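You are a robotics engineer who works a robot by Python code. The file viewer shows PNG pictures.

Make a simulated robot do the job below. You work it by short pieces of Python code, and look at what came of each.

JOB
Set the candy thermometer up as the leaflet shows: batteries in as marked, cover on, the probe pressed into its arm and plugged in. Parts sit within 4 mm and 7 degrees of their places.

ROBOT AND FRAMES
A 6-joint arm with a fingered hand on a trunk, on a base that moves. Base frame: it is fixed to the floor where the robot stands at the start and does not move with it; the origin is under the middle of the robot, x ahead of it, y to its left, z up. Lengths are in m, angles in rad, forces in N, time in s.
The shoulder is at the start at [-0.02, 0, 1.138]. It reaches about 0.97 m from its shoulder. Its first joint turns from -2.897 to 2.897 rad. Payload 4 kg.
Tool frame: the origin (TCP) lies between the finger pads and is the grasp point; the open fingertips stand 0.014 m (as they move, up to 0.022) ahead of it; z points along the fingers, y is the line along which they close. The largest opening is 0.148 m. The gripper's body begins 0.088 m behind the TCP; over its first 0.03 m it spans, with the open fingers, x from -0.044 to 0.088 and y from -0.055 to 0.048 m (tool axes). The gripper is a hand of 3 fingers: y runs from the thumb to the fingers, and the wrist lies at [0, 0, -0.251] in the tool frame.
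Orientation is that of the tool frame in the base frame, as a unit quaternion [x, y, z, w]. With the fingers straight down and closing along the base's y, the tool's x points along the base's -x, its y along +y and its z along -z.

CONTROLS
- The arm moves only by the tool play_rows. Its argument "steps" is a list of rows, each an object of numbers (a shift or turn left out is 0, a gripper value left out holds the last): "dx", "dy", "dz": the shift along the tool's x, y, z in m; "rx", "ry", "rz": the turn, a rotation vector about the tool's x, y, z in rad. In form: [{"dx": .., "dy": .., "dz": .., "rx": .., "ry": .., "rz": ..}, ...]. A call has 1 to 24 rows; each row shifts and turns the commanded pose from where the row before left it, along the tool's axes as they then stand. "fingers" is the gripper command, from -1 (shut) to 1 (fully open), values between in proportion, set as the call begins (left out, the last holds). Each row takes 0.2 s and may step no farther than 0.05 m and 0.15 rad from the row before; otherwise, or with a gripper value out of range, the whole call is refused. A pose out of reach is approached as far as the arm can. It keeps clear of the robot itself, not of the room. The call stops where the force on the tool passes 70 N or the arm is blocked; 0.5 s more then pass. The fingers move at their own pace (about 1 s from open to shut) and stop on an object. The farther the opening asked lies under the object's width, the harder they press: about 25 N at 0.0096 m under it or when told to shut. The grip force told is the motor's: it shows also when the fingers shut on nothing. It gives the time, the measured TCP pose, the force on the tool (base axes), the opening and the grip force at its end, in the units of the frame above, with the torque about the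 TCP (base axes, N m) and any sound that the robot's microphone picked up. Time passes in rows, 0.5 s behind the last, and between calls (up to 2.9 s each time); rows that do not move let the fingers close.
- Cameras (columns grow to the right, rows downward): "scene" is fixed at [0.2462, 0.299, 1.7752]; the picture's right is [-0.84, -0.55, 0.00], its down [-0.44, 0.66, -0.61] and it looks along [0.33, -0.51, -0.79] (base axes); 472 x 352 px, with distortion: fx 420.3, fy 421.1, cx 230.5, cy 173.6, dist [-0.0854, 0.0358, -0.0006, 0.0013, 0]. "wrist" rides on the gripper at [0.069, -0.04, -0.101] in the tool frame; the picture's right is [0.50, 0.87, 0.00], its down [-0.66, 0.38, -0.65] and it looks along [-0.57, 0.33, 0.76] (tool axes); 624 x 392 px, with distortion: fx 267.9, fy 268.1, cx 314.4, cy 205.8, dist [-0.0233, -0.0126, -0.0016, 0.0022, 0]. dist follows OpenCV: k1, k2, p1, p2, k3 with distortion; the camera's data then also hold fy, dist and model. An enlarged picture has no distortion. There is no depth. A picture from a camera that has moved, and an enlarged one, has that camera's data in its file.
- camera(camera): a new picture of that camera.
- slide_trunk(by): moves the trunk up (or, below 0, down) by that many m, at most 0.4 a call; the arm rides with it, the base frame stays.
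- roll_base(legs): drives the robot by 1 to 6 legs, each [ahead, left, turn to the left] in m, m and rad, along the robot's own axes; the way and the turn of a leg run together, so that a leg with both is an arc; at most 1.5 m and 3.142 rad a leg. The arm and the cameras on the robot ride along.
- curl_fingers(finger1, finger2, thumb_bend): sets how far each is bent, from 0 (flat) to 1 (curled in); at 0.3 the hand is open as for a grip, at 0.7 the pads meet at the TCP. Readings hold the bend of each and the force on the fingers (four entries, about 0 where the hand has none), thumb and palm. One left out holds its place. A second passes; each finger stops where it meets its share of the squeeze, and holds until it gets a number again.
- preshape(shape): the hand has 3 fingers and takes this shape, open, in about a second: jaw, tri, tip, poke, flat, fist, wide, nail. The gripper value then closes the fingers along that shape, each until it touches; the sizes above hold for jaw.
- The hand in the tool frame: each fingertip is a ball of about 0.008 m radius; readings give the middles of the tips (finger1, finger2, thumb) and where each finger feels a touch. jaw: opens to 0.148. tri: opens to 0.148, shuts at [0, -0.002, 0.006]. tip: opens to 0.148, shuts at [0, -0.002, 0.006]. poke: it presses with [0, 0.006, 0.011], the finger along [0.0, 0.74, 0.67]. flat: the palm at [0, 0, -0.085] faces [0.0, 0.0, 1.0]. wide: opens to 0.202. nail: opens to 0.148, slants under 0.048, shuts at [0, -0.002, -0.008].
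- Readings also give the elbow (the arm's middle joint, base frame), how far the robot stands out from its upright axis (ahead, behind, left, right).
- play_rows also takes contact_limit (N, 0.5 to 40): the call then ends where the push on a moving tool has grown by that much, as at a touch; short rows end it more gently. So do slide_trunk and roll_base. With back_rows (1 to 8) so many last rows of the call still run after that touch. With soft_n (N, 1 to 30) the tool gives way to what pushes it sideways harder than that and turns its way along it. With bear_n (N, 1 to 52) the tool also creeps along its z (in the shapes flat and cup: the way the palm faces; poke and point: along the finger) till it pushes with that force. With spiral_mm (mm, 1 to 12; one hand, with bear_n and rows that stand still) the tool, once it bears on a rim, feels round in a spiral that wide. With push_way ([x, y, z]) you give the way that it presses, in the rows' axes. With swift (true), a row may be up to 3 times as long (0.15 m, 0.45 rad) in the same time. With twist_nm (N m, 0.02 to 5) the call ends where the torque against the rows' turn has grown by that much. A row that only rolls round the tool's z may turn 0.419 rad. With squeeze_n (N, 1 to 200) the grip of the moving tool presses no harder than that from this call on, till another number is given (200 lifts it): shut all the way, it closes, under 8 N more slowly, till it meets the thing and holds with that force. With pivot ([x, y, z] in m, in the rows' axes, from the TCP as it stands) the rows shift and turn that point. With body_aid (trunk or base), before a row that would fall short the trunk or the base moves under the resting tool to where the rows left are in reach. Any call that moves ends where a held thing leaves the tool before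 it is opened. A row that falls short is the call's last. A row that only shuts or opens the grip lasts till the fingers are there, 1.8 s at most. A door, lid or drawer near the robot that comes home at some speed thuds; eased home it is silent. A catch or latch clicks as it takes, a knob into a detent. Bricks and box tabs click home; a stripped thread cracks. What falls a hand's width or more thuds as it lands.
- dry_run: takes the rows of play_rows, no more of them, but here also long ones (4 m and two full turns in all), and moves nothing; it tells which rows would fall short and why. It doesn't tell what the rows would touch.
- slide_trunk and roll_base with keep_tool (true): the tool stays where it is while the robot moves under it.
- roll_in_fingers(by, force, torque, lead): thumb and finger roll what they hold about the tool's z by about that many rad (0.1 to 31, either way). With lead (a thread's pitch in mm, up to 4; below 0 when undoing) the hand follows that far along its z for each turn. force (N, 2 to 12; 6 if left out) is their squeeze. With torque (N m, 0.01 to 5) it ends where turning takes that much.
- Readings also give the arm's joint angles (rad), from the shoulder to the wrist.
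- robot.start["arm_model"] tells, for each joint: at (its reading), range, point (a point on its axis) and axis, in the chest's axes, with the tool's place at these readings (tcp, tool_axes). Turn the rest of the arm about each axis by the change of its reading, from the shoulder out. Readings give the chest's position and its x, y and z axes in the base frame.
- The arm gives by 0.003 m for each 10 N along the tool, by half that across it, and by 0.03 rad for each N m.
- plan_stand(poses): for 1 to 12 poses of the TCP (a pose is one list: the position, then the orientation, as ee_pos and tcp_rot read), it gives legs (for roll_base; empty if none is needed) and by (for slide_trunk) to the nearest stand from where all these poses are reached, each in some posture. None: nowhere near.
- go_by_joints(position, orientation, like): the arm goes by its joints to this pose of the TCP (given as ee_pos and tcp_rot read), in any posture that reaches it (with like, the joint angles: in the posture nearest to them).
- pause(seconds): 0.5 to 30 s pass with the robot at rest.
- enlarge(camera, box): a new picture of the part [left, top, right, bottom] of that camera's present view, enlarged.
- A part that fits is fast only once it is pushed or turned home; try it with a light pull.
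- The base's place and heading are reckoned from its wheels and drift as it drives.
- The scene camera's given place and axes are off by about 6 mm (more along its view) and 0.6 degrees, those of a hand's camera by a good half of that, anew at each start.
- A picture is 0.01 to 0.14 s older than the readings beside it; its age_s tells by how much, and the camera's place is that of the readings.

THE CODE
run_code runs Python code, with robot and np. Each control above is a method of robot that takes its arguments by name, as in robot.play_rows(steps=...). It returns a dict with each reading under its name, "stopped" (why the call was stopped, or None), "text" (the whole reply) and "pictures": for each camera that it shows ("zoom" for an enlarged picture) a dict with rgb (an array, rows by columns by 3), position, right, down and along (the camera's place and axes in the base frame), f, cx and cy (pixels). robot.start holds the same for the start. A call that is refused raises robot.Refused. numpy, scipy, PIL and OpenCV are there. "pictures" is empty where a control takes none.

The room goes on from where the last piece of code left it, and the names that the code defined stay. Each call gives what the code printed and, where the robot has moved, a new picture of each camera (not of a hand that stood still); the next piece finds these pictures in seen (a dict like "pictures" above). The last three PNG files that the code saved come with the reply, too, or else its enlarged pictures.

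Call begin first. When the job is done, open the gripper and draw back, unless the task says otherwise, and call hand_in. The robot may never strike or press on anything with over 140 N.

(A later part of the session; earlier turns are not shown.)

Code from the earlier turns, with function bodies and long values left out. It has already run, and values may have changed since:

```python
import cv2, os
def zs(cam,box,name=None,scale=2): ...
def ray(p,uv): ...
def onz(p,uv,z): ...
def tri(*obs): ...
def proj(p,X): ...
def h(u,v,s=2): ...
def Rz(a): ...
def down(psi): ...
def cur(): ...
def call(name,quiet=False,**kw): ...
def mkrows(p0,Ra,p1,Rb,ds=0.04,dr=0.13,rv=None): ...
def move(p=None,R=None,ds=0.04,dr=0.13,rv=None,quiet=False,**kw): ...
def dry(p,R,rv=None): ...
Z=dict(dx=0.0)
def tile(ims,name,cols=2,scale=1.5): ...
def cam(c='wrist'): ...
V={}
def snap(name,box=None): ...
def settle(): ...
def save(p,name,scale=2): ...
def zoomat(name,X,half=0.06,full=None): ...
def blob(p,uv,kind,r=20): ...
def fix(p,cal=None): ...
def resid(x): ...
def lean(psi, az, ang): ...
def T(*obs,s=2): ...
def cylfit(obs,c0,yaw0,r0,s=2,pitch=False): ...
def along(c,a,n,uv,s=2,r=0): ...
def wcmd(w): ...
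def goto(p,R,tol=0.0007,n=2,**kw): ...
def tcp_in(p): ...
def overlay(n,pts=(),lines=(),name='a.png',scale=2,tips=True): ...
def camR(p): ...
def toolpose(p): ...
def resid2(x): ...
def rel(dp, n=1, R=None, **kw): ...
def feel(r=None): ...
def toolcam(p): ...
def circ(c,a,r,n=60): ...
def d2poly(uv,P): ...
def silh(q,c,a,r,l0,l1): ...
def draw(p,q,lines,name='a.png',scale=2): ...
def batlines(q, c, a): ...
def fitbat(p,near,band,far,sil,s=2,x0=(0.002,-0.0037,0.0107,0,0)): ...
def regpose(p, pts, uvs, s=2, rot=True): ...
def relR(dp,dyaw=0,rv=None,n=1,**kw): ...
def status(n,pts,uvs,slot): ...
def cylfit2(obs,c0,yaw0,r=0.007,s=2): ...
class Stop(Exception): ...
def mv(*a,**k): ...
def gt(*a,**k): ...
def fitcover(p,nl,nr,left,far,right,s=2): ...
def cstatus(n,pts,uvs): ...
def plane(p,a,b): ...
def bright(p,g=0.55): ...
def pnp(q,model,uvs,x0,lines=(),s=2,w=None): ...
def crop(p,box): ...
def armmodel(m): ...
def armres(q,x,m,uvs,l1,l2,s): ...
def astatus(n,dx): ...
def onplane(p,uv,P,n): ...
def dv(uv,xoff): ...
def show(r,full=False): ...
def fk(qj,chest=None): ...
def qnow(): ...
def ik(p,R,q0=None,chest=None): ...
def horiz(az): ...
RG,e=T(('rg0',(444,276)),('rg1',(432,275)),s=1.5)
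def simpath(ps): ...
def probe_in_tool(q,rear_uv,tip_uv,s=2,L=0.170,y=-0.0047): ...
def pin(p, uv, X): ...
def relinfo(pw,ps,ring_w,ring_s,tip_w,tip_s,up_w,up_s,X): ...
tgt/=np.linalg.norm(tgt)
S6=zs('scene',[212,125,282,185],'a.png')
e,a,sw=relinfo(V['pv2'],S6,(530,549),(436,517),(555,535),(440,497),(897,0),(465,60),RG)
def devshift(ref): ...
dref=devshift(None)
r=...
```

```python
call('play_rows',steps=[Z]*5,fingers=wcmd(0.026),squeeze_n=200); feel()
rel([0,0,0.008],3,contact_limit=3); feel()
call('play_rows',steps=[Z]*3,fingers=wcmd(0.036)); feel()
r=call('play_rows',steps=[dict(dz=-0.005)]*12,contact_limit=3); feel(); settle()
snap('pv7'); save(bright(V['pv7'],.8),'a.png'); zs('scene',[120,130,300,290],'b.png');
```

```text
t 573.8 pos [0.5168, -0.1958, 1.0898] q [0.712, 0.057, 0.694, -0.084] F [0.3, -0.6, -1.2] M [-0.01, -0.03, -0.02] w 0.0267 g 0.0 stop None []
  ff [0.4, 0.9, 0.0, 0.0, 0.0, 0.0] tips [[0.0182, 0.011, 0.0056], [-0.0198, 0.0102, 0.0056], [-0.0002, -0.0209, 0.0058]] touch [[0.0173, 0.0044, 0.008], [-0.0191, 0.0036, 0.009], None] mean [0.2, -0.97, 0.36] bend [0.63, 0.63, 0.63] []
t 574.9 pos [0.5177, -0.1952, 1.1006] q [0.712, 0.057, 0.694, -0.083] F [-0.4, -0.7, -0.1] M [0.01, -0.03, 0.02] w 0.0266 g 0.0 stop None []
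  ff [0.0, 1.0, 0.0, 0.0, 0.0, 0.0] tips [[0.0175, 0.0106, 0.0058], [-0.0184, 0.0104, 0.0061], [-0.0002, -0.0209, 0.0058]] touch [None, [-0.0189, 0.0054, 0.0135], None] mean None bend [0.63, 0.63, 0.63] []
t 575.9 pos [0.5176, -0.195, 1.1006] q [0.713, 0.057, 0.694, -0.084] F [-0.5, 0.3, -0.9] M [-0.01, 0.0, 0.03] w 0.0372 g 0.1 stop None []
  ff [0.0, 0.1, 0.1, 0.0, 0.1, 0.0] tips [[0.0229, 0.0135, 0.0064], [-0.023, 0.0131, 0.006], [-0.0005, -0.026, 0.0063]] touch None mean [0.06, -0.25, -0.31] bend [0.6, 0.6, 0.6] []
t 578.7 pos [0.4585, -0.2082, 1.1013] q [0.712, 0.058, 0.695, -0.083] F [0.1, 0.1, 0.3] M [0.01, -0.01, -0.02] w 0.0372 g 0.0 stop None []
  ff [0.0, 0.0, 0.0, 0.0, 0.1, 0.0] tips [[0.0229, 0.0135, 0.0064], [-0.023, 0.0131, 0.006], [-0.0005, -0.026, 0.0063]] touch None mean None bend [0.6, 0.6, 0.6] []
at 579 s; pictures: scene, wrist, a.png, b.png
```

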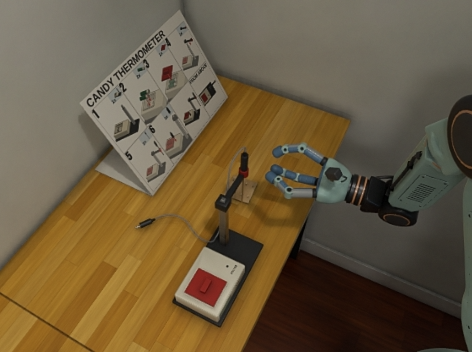

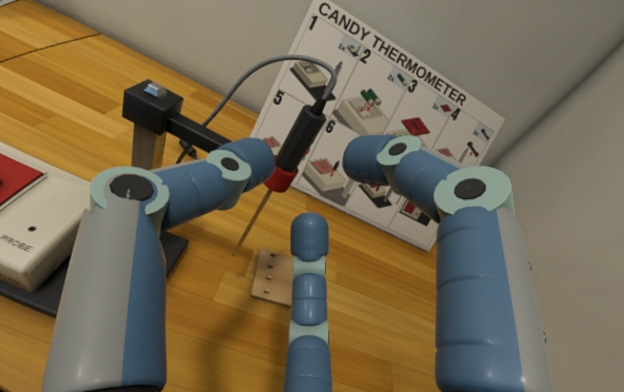

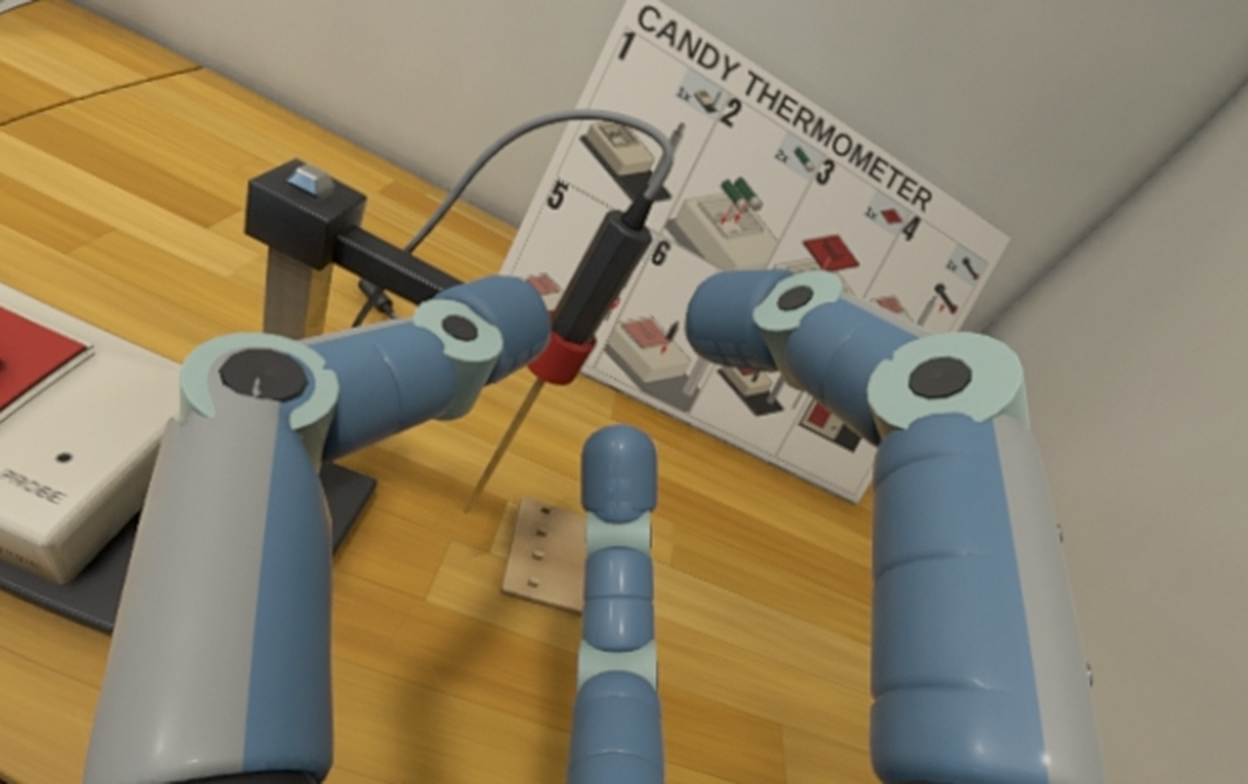

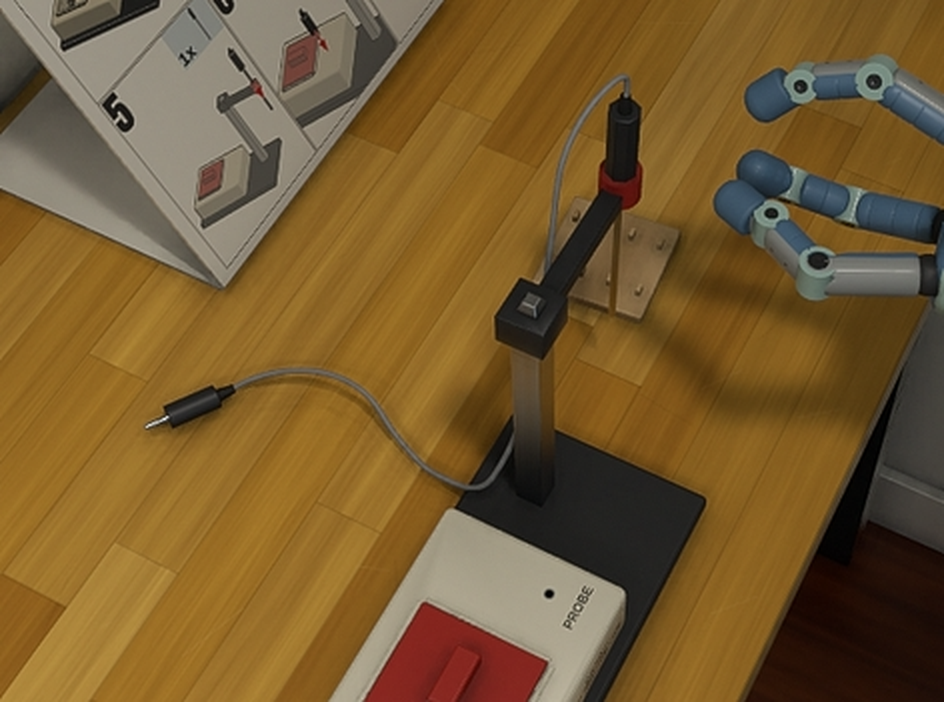

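```python
import inspect
print(cur())
r=robot.camera(camera='scene')
save(r['pictures']['scene'],'s0.png',2)
```

```text
(array([ 0.4588, -0.2084,  1.1013]), Rotation.from_matrix(array([[ 0.0276,  0.1993,  0.9796],
                            [-0.0342, -0.9792,  0.2002],
                            [ 0.999 , -0.039 , -0.0202]])))
at 579 s; pictures: s0.png
```

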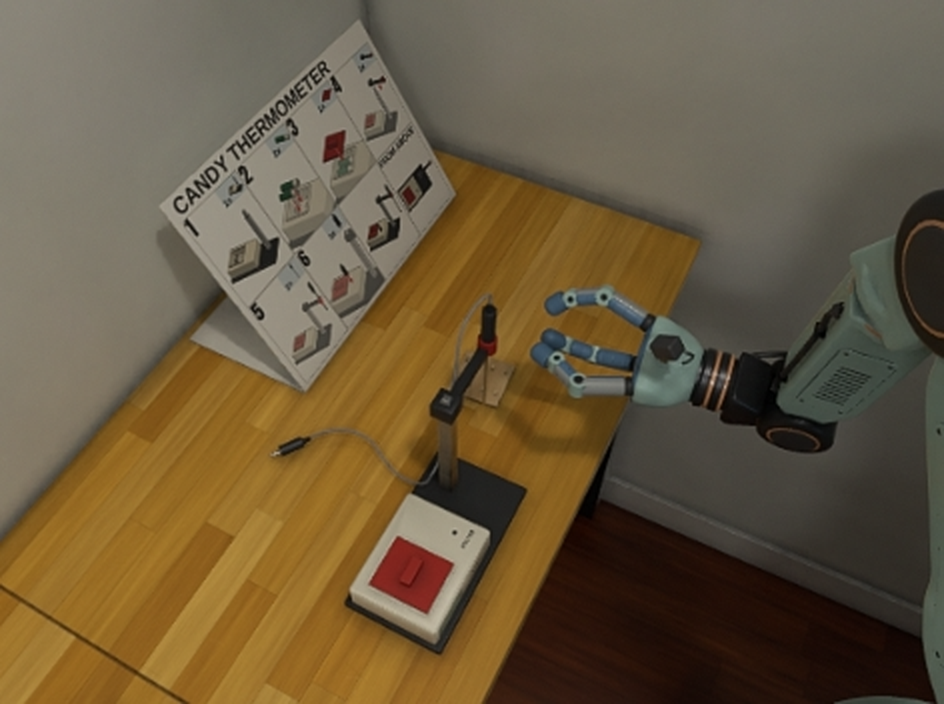

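```python
p1=zs('scene',[115,190,255,295],'a.png')
p2=zs('scene',[130,85,210,170],'b.png')
print(qnow())
print(down(0).as_matrix(), lean(0,0,0.3).as_matrix(), horiz(0).as_matrix())
ps=[((0.43,-0.21,1.20),horiz(0.2)),((0.45,0.0,1.23),horiz(0.17)),((0.62,0.11,1.2),horiz(0.17)),((0.62,0.11,1.15),down(-np.pi+0.17))]
print(simpath([(np.array(p),R) for p,R in ps]))
```

```text
[ 0.836  0.478  2.349 -1.031 -1.506  1.857]
[[-1.  0.  0.]
 [ 0.  1.  0.]
 [ 0.  0. -1.]] [[-0.9553  0.     -0.2955]
 [ 0.      1.      0.    ]
 [ 0.2955  0.     -0.9553]] [[ 0.  0.  1.]
 [ 0. -1.  0.]
 [ 1.  0.  0.]]
[ 0.93  0.2   2.38 -1.13 -1.44  2.05] maxstep 0.02 err 0.0
[ 0.25 -0.15  2.57 -0.55 -1.    1.9 ] maxstep 0.08 err 0.0286
[-0.17  0.27  2.17 -0.   -0.99  1.55] maxstep 0.1 err 0.021
[-0.18  0.72  0.71 -0.02  1.59  1.58] maxstep 0.38 err 0.0
None
at 579 s; pictures: a.png, b.png
```

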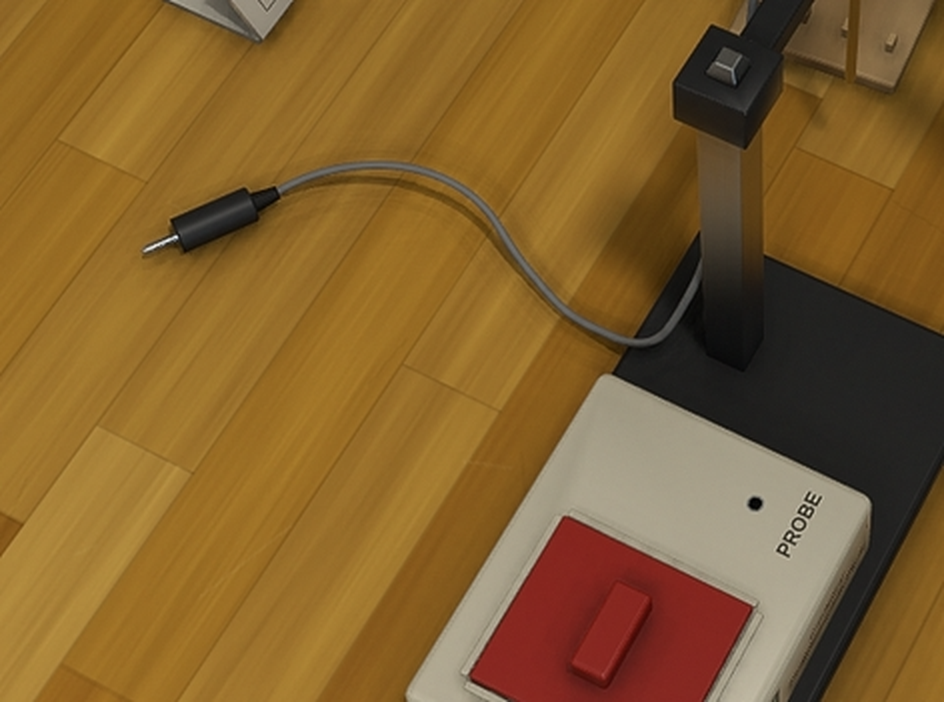

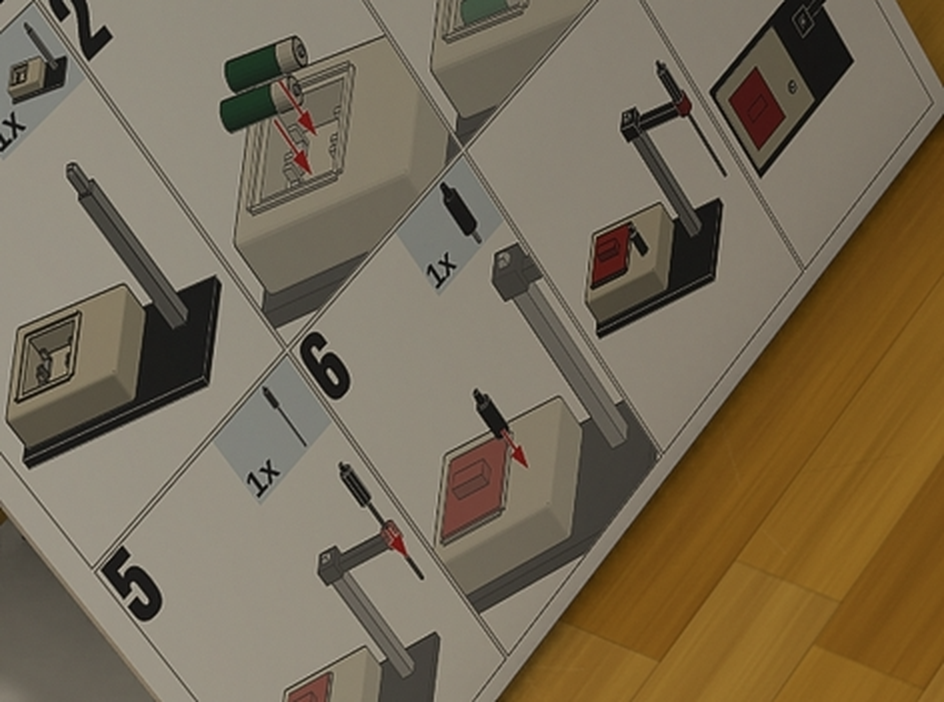

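```python
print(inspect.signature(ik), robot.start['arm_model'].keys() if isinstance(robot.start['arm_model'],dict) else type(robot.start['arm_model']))
print(robot.start['arm_model'])
for az in (0.2,0.5,0.8):
    print('az',az)
    simpath([(np.array([0.467,-0.045,1.10]),horiz(az)),(np.array([0.467,-0.045,0.953]),horiz(az))])
    print(dry(np.array([0.467,-0.045,0.953]),horiz(az)))
r=mv(np.array([0.44,-0.215,1.25]),horiz(0.2))
```

```text
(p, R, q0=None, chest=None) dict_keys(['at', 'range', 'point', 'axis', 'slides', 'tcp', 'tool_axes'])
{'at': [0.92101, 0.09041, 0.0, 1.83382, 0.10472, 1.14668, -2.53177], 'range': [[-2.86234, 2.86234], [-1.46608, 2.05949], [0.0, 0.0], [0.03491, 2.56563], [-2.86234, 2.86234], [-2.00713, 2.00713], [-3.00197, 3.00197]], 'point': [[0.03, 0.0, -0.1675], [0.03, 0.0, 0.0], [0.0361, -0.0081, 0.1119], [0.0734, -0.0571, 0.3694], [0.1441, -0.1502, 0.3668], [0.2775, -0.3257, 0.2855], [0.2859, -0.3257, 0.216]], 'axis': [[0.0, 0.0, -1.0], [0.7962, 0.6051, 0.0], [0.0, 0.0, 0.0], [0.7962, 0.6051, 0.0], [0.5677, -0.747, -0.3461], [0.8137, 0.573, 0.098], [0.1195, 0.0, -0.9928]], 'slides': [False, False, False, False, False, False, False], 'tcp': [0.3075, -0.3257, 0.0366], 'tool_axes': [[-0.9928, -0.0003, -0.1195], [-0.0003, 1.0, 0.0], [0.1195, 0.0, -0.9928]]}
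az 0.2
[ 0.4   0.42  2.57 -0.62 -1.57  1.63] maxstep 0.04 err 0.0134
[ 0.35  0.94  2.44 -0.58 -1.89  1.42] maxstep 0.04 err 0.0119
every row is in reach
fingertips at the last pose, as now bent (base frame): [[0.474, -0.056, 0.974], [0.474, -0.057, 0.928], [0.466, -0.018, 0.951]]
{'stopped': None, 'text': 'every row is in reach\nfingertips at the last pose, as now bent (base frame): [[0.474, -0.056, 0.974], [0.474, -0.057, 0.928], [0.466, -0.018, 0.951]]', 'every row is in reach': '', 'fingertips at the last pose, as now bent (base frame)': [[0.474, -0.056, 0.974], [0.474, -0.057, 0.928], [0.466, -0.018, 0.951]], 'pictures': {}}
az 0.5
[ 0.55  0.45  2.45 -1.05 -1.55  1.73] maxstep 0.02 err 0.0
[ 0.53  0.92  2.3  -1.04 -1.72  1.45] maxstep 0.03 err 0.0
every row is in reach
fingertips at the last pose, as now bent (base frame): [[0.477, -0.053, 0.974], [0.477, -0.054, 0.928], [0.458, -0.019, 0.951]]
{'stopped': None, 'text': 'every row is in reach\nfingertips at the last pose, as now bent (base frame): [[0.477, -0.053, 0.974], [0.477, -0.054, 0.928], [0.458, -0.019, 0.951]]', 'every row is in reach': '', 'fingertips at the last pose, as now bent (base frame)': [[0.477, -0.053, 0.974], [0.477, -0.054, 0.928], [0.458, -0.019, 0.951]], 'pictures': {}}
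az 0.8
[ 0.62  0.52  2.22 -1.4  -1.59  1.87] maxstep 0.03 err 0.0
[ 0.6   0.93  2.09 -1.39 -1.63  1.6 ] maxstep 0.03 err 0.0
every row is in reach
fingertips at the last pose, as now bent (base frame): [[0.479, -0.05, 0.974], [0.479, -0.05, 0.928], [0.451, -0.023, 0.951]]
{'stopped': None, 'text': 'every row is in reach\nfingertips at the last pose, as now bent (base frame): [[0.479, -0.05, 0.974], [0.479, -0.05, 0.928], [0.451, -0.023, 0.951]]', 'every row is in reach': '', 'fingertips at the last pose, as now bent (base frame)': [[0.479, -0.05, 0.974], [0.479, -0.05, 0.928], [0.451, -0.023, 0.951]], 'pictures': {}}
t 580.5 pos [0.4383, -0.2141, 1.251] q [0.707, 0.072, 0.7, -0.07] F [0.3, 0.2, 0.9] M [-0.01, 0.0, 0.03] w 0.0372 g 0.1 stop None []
at 580 s; pictures: scene, wrist
```

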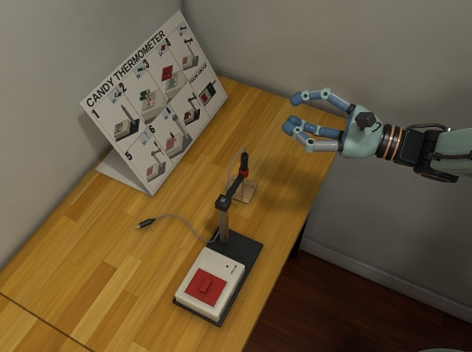

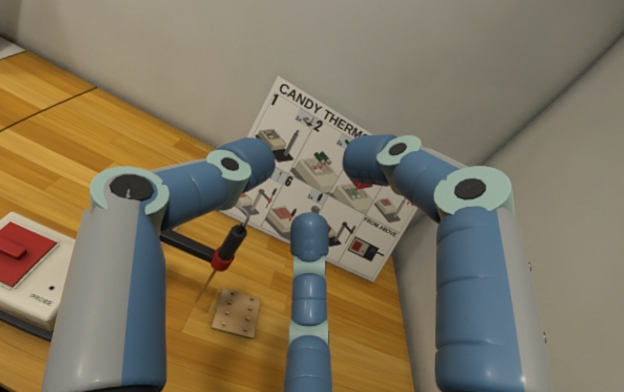

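```python
r=mv(np.array([0.52,-0.05,1.28]),horiz(0.3))
r=call('play_rows',steps=[{}]*3,fingers=wcmd(0.002))
print(r['text'])
pw=cam('wrist'); V['f_w']=pw
save(pw,'a.png',2)
ps=cam('scene')
p,R=cur()
uv=proj(ps,p+R.apply([0,0,-0.04]));print(uv)
pz=zs('scene',[int(uv[0]-60),int(uv[1]-45),int(uv[0]+60),int(uv[1]+45)],'b.png'); V['f_s']=pz
```

```text
t 581.9 pos [0.5225, -0.0493, 1.2806] q [0.695, 0.105, 0.703, -0.106] F [0.3, -1.0, 0.0] M [0.0, 0.0, 0.0] w 0.0373 g 0.0 stop None []
t 584.2 pos [0.5222, -0.0496, 1.2804] q [0.696, 0.106, 0.702, -0.107] F [0.4, 0.1, 0.6] M [0.03, -0.01, 0.01] w 0.0 g 25.2 stop None []
time: 584.2
ee_pos: [0.5222, -0.0496, 1.2804]
tcp_rot: [0.696, 0.106, 0.702, -0.107]
ft_force: [0.4, 0.1, 0.6]
mean force: [0.11, 0.06, -0.14]
moment: [0.03, -0.01, 0.01]
gripper_width: 0.0
grip_force: 25.2
shape: jaw
bend: [0.71, 0.71, 0.71]
finger forces: [0.1, 0.0, 0.1, 0.0, 0.0, 0.0]
fingertips: [[0.0043, 0.0027, 0.0054], [-0.0053, 0.0034, 0.0059], [-0.0004, -0.0069, 0.005]]
joint angles: [0.419, -0.035, 0.0, 2.325, -0.841, -1.072, 2.136]
elbow: [0.0445, -0.0094, 1.5071]
joints allow a turn about the tool's z of: [0.873, -5.061]
trunk travel left (down, up): [-0.285, 0.032]
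robot x, y, heading: [0.0004, -0.0018, 0.002]
stands out: [0.541, 0.27, 0.357, 0.26]
chest position: [-0.0506, 0.0015, 1.1408]
chest axes: [[0.9927, 0.0012, -0.1207], [-0.0013, 1.0, 0.0], [0.1207, 0.0002, 0.9927]]
[[230.0598 147.2773]]
Traceback (most recent call last):
  File "code109", line 10, in <module>
    pz=zs('scene',[int(uv[0]-60),int(uv[1]-45),int(uv[0]+60),int(uv[1]+45)],'b.png'); V['f_s']=pz
                   ~~~^^^^^^^^^^
TypeError: only length-1 arrays can be converted to Python scalars
at 584 s; pictures: scene, wrist, a.png
```

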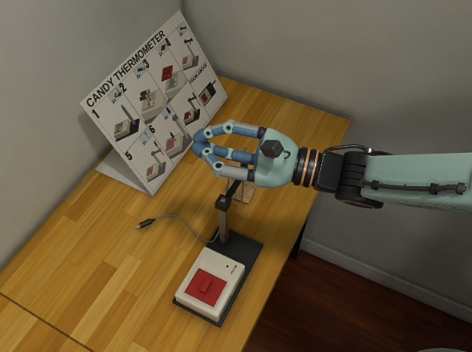

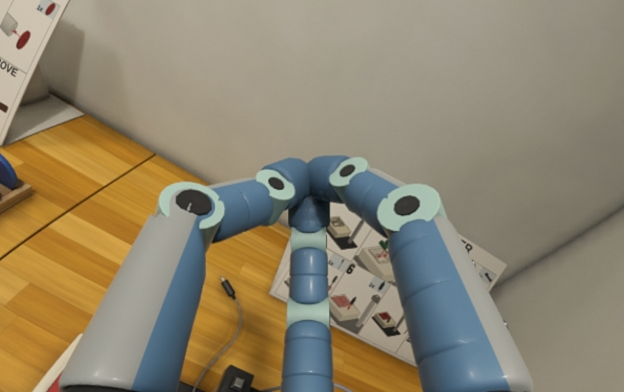

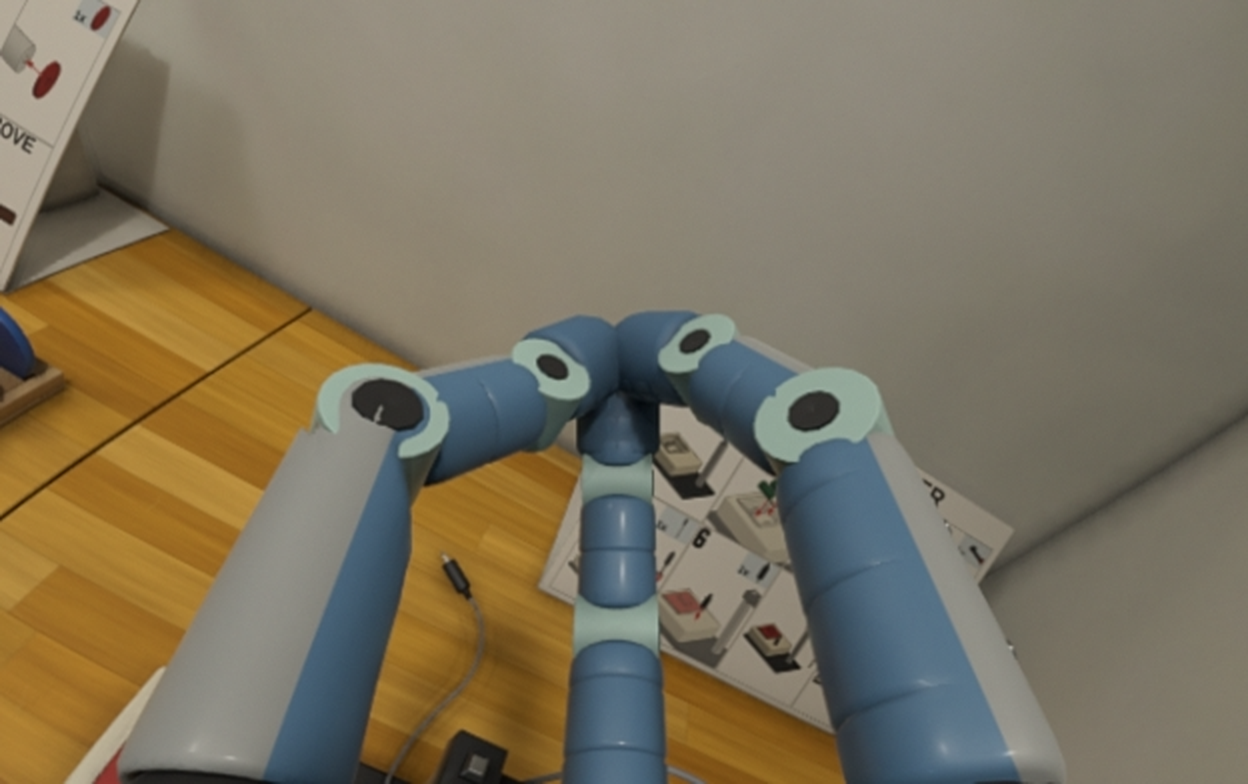

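```python
pz=zs('scene',[170,102,290,192],'b.png'); V['f_s']=pz
p,R=cur()
pw=fix(V['f_w'])
for nm,uv,n in (('thPIP',(387,404),(1,0,0)),('thDIP',(551,367),(1,0,0)),('f1PIP',(813,410),(0.5,-0.866,0)),('f1DIP',(694,341),(0.5,-0.866,0))):
    out=ray(pw,h(*uv))
    d=np.array(out[-1] if isinstance(out,tuple) else out).ravel()
    o=R.inv().apply(np.array(pw['position'])-p); d=R.inv().apply(d)
    n=np.array(n,float)
    for off in (0.008,0.010):
        t=(off-o@n)/(d@n); X=o+t*d-off*n
        print(nm,off,'r',round(np.hypot(X[0],X[1]),4),'z',round(X[2],4))
```

```text
thPIP 0.008 r 0.0402 z -0.0413
thPIP 0.01 r 0.04 z -0.0433
thDIP 0.008 r 0.0184 z -0.0175
thDIP 0.01 r 0.019 z -0.0203
f1PIP 0.008 r 0.037 z -0.0406
f1PIP 0.01 r 0.037 z -0.0427
f1DIP 0.008 r 0.0216 z -0.0112
f1DIP 0.01 r 0.0223 z -0.0144
at 584 s; pictures: b.png
```

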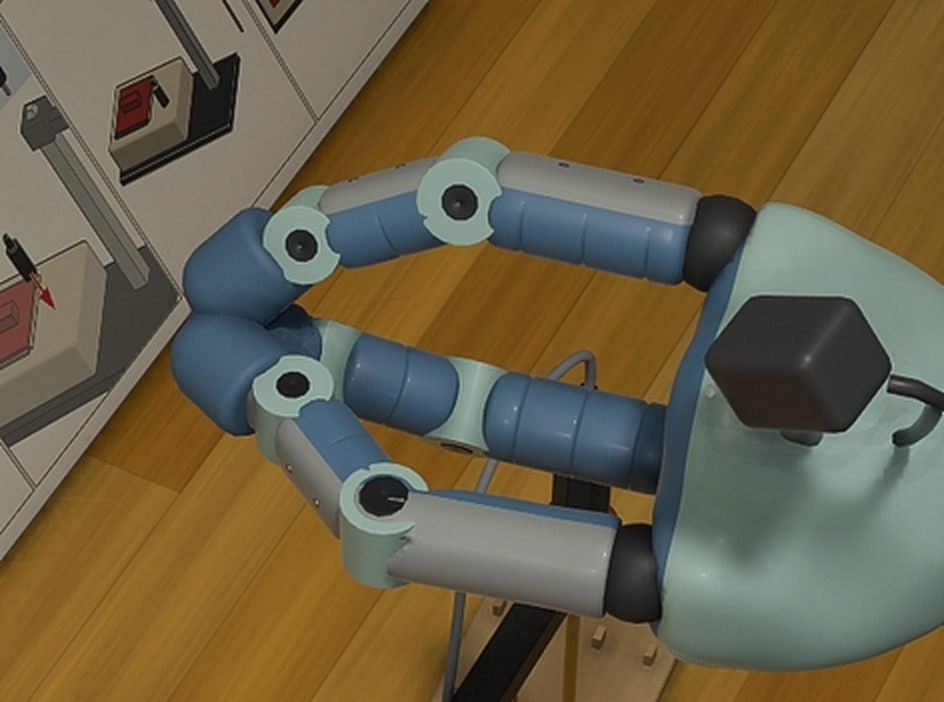

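```python
r=call('play_rows',steps=[{}]*2,fingers=wcmd(0.05),quiet=True)
r=mv(np.array([0.62,0.11,1.24]),horiz(0.17))
r=mv(np.array([0.63,0.11,1.15]),down(-np.pi+0.17))
print(r['joint angles'])
```

```text
t 587.1 pos [0.6201, 0.1104, 1.2383] q [0.705, 0.061, 0.704, -0.057] F [-0.2, 0.0, 0.2] M [-0.01, -0.03, 0.01] w 0.0496 g 0.1 stop None []
t 588.4 pos [0.6226, 0.1095, 1.2057] q [0.869, 0.076, 0.487, -0.043] F [-0.9, -0.3, 0.1] M [-0.01, 0.01, -0.03] w 0.0497 g 0.1 stop None ["out of reach, approached as far as the arm can: row 5 (row 5: the arm can't take that pose from this posture; short by 0.003 m and 0.052 rad)"]
[-0.171, 0.12, 0.0, 1.899, 0.283, -0.021, 1.269]
at 588 s; pictures: scene, wrist
```

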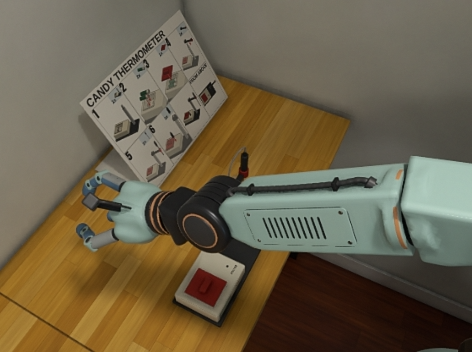

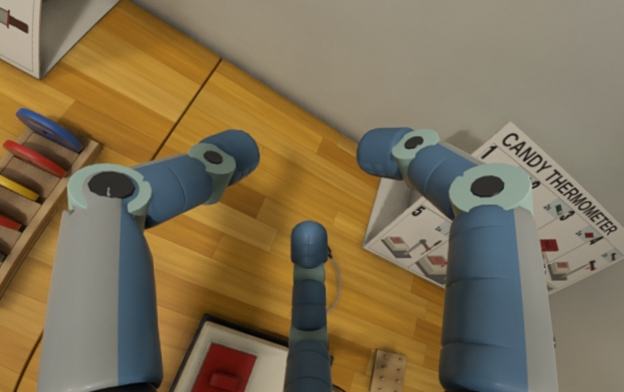

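```python
d=dry(np.array([0.63,0.11,1.15]),down(-np.pi+0.17))
if 'every row' in d['text']:
    r=mv(np.array([0.63,0.11,1.15]),down(-np.pi+0.17),dr=0.1)
    print(r['joint angles'])
```

```text
every row is in reach
fingertips at the last pose, as now bent (base frame): [[0.662, 0.098, 1.145], [0.604, 0.089, 1.145], [0.624, 0.142, 1.145]]
t 591.2 pos [0.6308, 0.1099, 1.1513] q [0.996, 0.084, 0.002, -0.001] F [-0.2, 0.2, -1.0] M [0.02, 0.0, 0.01] w 0.0497 g 0.1 stop None []
[-0.171, 0.778, 0.0, 0.604, -0.017, 1.637, 1.573]
at 591 s; pictures: scene, wrist
```

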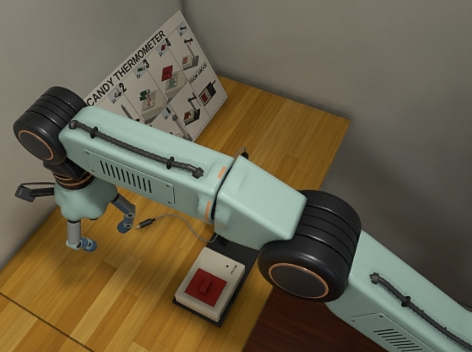

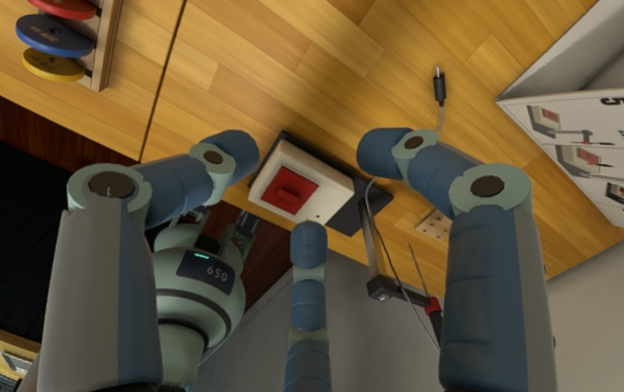

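```python
p=snap('pl1',[380,45,508,125])
save(V['pl1'],'a.png',2)
print(V['pl1']['rgb'].shape)
ps=zs('scene',[125,208,165,238],'b.png'); V['pl1s']=ps
```

```text
(388, 624, 3)
at 591 s; pictures: a.png, b.png
```

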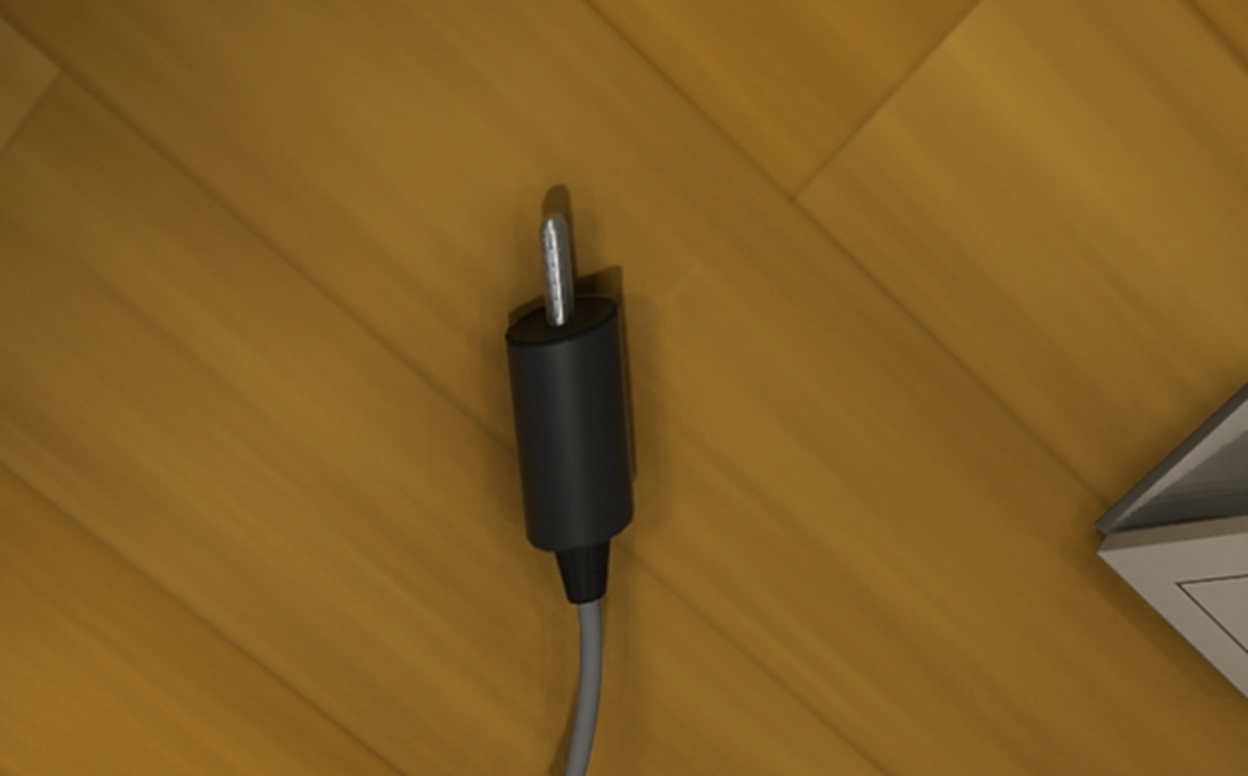

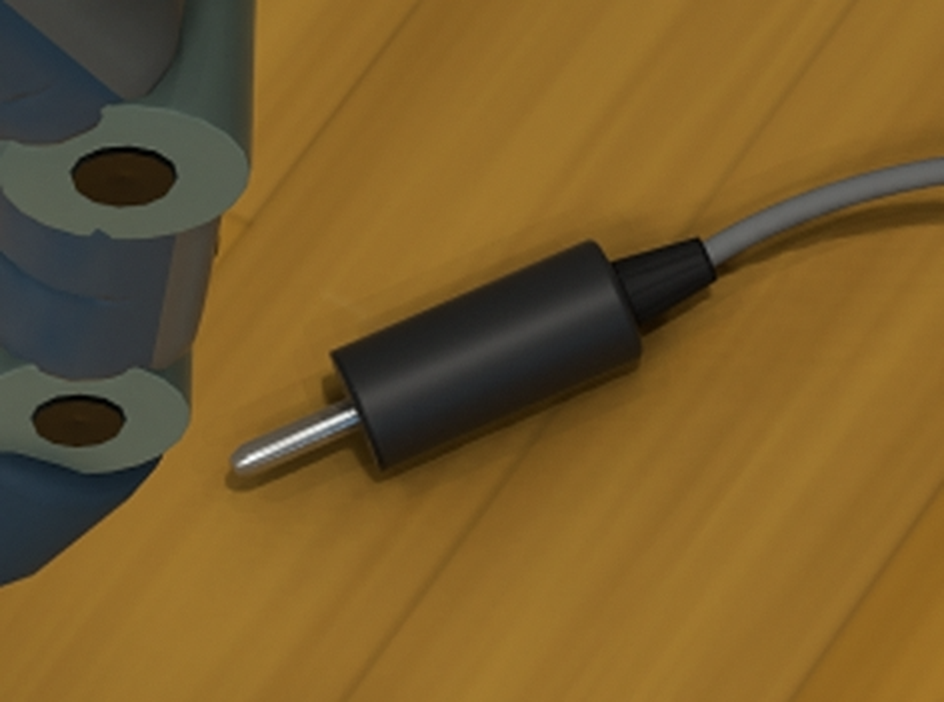

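```python
pw=V['pl1']; ps=V['pl1s']
tip=T(('pl1',(553,215)),('pl1s',(230,468)))
rear=T(('pl1',(587,598)),('pl1s',(708,258)))
front=T(('pl1',(562,320)),('pl1s',(360,412)))
print(tip,rear,front)
for uv in ((553,215),(562,320),(587,598)): print(onz(pw,h(*uv),0.8895), onz(fix(pw),h(*uv),0.8895))
for uv in ((230,468),(360,412),(708,258)): print(onz(ps,h(*uv),0.8895))
```

```text
(array([ 0.7231, -0.0092,  0.8933]), array([0.0009, 0.0009])) (array([ 0.6977, -0.0558,  0.8938]), array([0.0006, 0.0006])) (array([ 0.7167, -0.0219,  0.8923]), array([0.0006, 0.0006]))
[ 0.725  -0.0113  0.8895] [ 0.7237 -0.012   0.8895]
[ 0.7183 -0.0235  0.8895] [ 0.7171 -0.024   0.8895]
[ 0.6989 -0.0592  0.8895] [ 0.698  -0.0591  0.8895]
[ 0.7231 -0.002   0.8895]
[ 0.7162 -0.0147  0.8895]
[ 0.6977 -0.0494  0.8895]
at 591 s; pictures: none, as the robot has not moved
```

```python
r=mv(np.array([0.65,0.07,1.08]),down(-np.pi+0.17),quiet=True)
r=relR([0,0,0],dyaw=(1.07+np.pi-0.17),n=24) if False else None
p,R=cur()
tot=1.07+np.pi-0.17
rows=[{'rz':-tot/12}]*12
print(robot.dry_run(steps=rows)['text'])
r=call('play_rows',steps=rows)
print(r['joint angles'])
d=dry(np.array([0.707,-0.042,0.897]),down(1.07))
d=dry(np.array([0.707,-0.042,0.95]),down(1.07))
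d=dry(np.array([0.707,-0.042,1.0]),down(1.07))
```

```text
every row is in reach
fingertips at the last pose, as now bent (base frame): [[0.62, 0.052, 1.073], [0.649, 0.102, 1.073], [0.678, 0.054, 1.073]]
t 595.1 pos [0.65, 0.0692, 1.0784] q [-0.511, 0.86, 0.0, 0.0] F [-0.3, -0.3, -0.6] M [-0.03, -0.01, -0.01] w 0.0497 g 0.0 stop None []
[-0.105, 0.822, 0.0, 0.726, -0.012, 1.473, -2.536]
would fall short: row 3 (row 3: the arm is stretched; short by 0.011 m and 0.0 rad; no clear posture reaches the last pose from here; it does with the base 0.1 m ahead and 0.0 to the left; it does with the tool turned by [-0.122, -0.227, 0.0] rad about the base axes; with body_aid the robot looks for a place from which the rows are in reach)
fingertips at the last pose, as now bent (base frame): [[0.677, -0.059, 0.892], [0.706, -0.009, 0.892], [0.735, -0.058, 0.892]]
would fall short: row 2 (row 2: the arm is stretched; short by 0.02 m and 0.0 rad; no clear posture reaches the last pose from here; it does with the base 0.1 m ahead and 0.0 to the left; it does with the tool turned by [-0.122, -0.227, 0.0] rad about the base axes; with body_aid the robot looks for a place from which the rows are in reach)
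fingertips at the last pose, as now bent (base frame): [[0.677, -0.059, 0.945], [0.706, -0.009, 0.945], [0.735, -0.058, 0.945]]
would fall short: row 2 (row 2: the arm is stretched; short by 0.038 m and 0.0 rad; no clear posture reaches the last pose from here; it does with the base 0.1 m ahead and 0.0 to the left; it does with the tool turned by [-0.244, -0.454, 0.0] rad about the base axes; with body_aid the robot looks for a place from which the rows are in reach)
fingertips at the last pose, as now bent (base frame): [[0.677, -0.059, 0.995], [0.706, -0.009, 0.995], [0.735, -0.058, 0.995]]
at 595 s; pictures: scene, wrist
```

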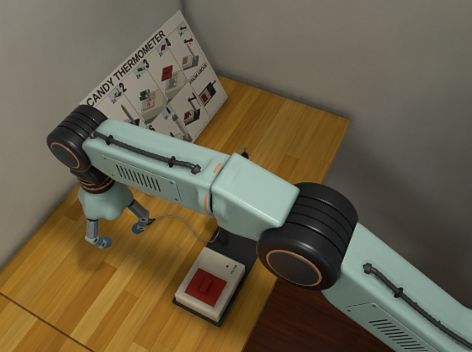

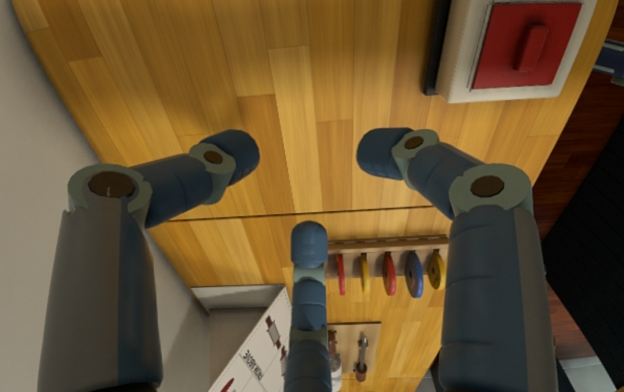

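```python
r=call('roll_base',legs=[[0.08,0,0]])
print(r['robot x, y, heading'])
G0=np.array([0.707,-0.042,0.96])
d=dry(G0,down(1.07))
r=mv(np.array([0.705,-0.03,1.03]),down(1.07))
r=gt(G0,down(1.07))
print(r['joint angles'] if r else None)
pw=cam('wrist'); V['pl2']=pw; save(pw,'a.png',2)
```

```text
t 596.5 pos [0.7288, 0.0713, 1.0788] q [-0.511, 0.86, 0.0, 0.0] F [-0.2, 0.2, -0.8] M [-0.03, 0.0, 0.0] w 0.0497 g 0.1 stop None []
[0.0775, 0.0039, -0.0]
every row is in reach
fingertips at the last pose, as now bent (base frame): [[0.678, -0.06, 0.954], [0.706, -0.009, 0.954], [0.735, -0.058, 0.954]]
t 597.5 pos [0.7042, -0.0307, 1.0309] q [-0.511, 0.86, 0.002, 0.001] F [-0.4, 0.2, -0.1] M [0.01, 0.02, 0.01] w 0.0497 g 0.1 stop None []
t 599.3 pos [0.7056, -0.0417, 0.9594] q [-0.51, 0.86, 0.001, 0.001] F [-0.2, 1.4, -0.3] M [0.0, 0.01, 0.03] w 0.0497 g 0.1 stop None []
[0.07, 0.806, 0.0, 1.107, 0.01, 1.108, -2.716]
at 599 s; pictures: scene, wrist, a.png
```

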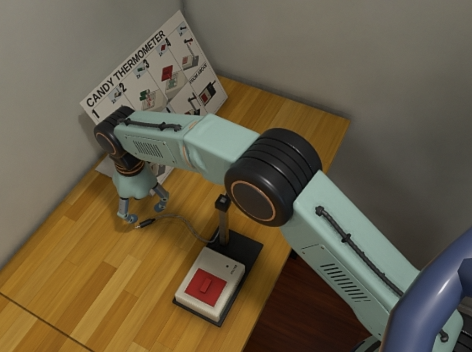

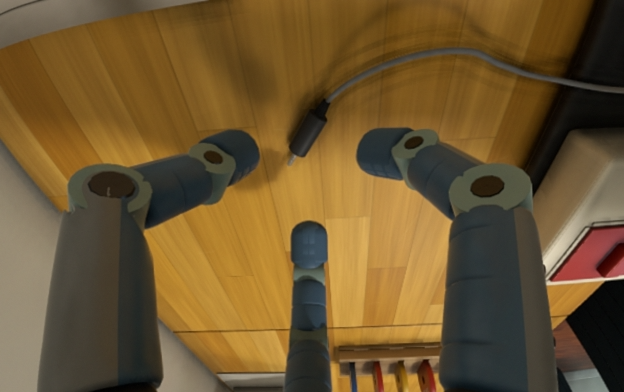

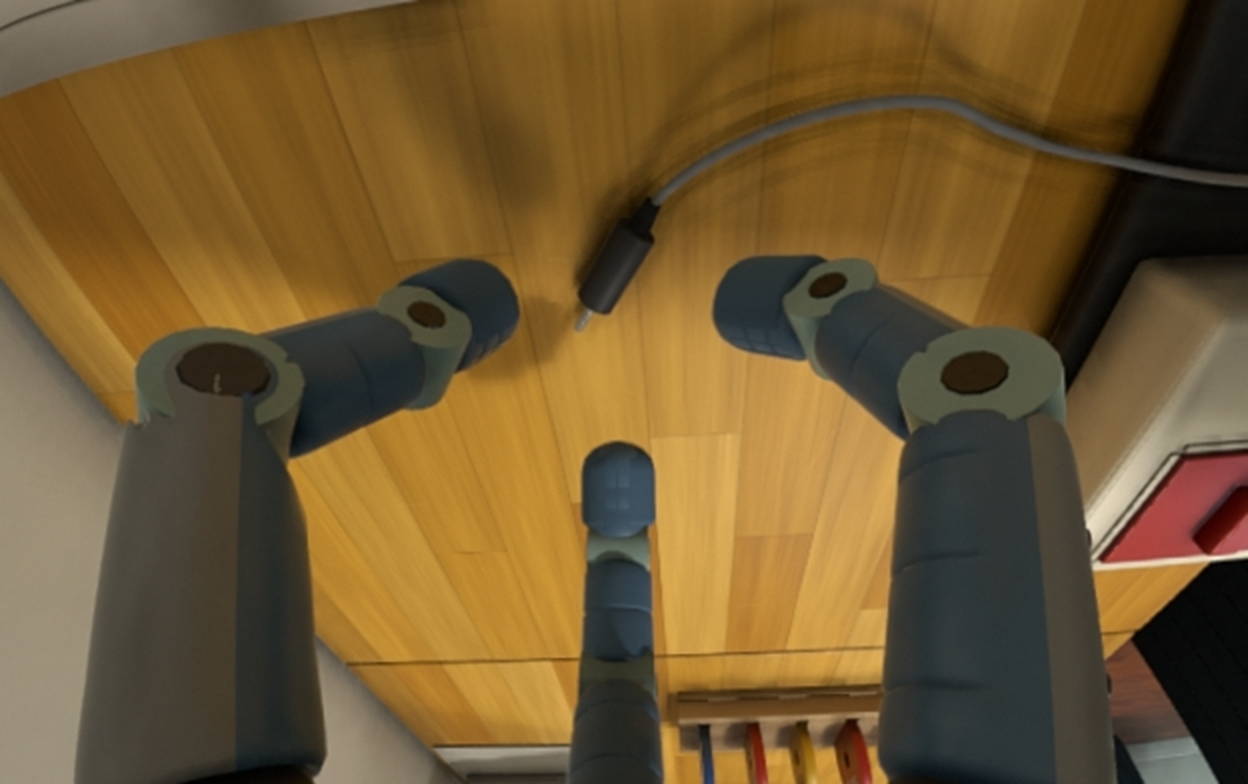

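```python
p=snap('pl3',[250,92,378,172])
save(V['pl3'],'a.png',2)
import numpy as np
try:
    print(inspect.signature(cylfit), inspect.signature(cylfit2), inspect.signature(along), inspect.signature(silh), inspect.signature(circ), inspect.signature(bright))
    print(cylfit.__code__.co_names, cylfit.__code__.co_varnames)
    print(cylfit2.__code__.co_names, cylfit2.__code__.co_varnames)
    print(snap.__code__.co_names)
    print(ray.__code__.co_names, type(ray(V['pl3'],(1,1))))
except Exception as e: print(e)
```

```text
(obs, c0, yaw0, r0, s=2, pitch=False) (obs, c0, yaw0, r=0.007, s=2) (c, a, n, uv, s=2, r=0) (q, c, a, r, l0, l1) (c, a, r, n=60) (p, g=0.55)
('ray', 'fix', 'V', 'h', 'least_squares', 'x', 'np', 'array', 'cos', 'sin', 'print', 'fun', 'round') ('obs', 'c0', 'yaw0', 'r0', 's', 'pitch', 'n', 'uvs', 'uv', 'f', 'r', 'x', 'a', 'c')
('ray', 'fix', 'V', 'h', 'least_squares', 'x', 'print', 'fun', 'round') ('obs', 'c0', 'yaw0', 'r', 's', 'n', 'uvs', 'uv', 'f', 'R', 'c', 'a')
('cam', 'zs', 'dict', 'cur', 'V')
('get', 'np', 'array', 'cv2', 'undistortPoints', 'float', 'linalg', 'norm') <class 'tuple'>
at 599 s; pictures: a.png
```

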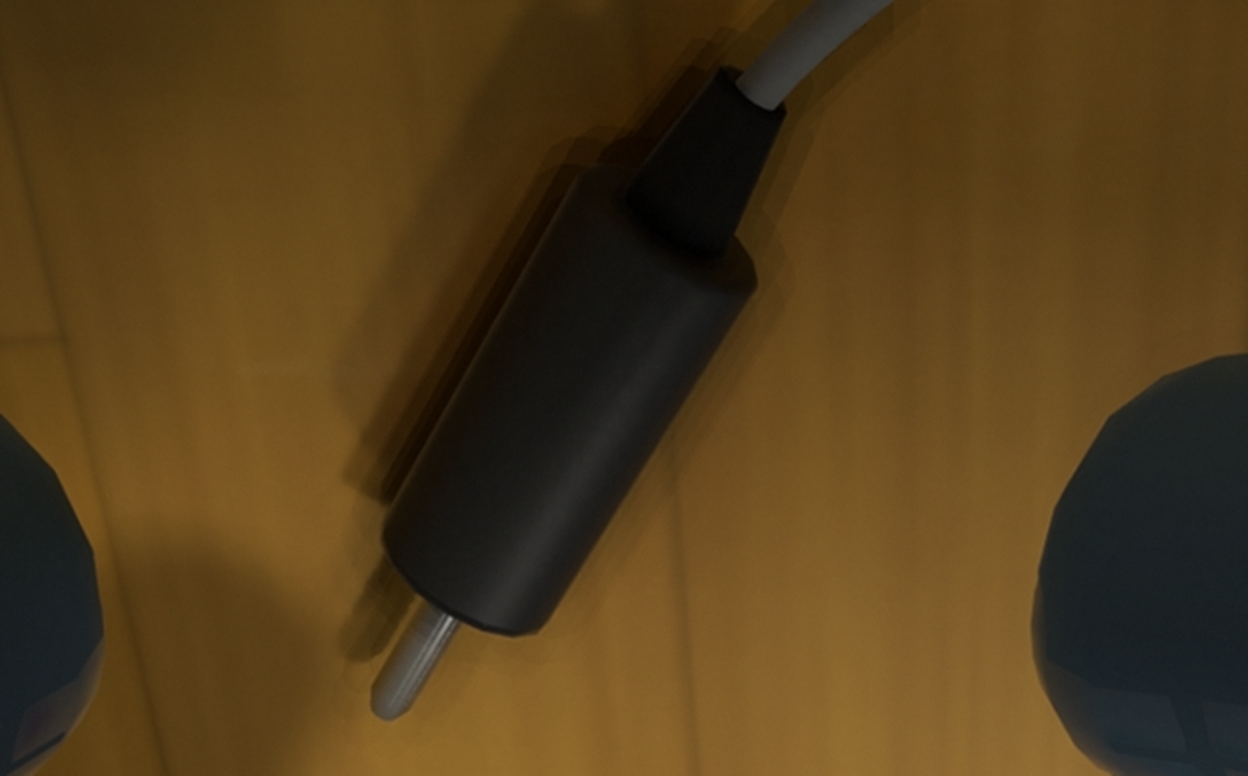

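```python
pw=fix(V['pl3'])
pts={k:onz(pw,h(*uv),0.8895) for k,uv in dict(tip=(386,704),rear=(667,228),rel=(752,92),fl=(384,540),fr=(540,628),rl=(580,176),rr=(757,283)).items()}
p,R=cur()
for k,v in pts.items(): print(k,v,R.inv().apply(v-p))
a=pts['tip']-pts['rear']; print(np.linalg.norm(a), np.arctan2(a[1],a[0]))
print(T(('pl3',(386,704)),('pl1',(553,222))), T(('pl3',(752,92)),('pl1',(587,598))))
```

```text
tip [ 0.7216 -0.0138  0.8895] [-0.0319 -0.0007  0.07  ]
rear [ 0.7018 -0.0508  0.8895] [ 0.01   -0.0011  0.0699]
rel [ 0.6967 -0.0597  0.8895] [ 0.0203 -0.0009  0.0698]
fl [ 0.7212 -0.0275  0.8895] [-0.0198 -0.0069  0.0699]
fr [ 0.7101 -0.0206  0.8895] [-0.0205  0.0062  0.07  ]
rl [ 0.7076 -0.0541  0.8895] [ 0.0101 -0.0077  0.0699]
rr [ 0.6957 -0.0472  0.8895] [0.0098 0.006  0.0699]
0.04190872791929343 1.0791737458460742
(array([ 0.7225, -0.0131,  0.8885]), array([0.0008, 0.0008])) (array([ 0.6973, -0.0595,  0.8889]), array([0.0007, 0.0007]))
at 599 s; pictures: none, as the robot has not moved
```

```python
PLt=pts['tip'].copy(); PLr=pts['rear'].copy(); PLa=(PLt-PLr)/np.linalg.norm(PLt-PLr); PSI=np.arctan2(PLa[1],PLa[0])
r=call('play_rows',steps=[{}],fingers=wcmd(0.034),squeeze_n=12,quiet=True)
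r=call('curl_fingers',finger1=0.69,finger2=0.69,thumb_bend=0.555)
print(r['fingertips'],r['bend'],r['finger forces'])
```

```text
t 601.9 pos [0.7056, -0.0418, 0.9596] q [-0.51, 0.86, 0.001, 0.001] F [0.6, 0.9, 0.9] M [0.0, -0.01, 0.02] w 0.0274 g 0.1 stop None []
[[0.0102, 0.0057, 0.007], [-0.0098, 0.0056, 0.0059], [0.0002, -0.0347, 0.0063]] [0.68, 0.68, 0.56] [0.1, 0.1, 0.0, 0.1, 0.0, 0.0]
at 602 s; pictures: scene, wrist
```

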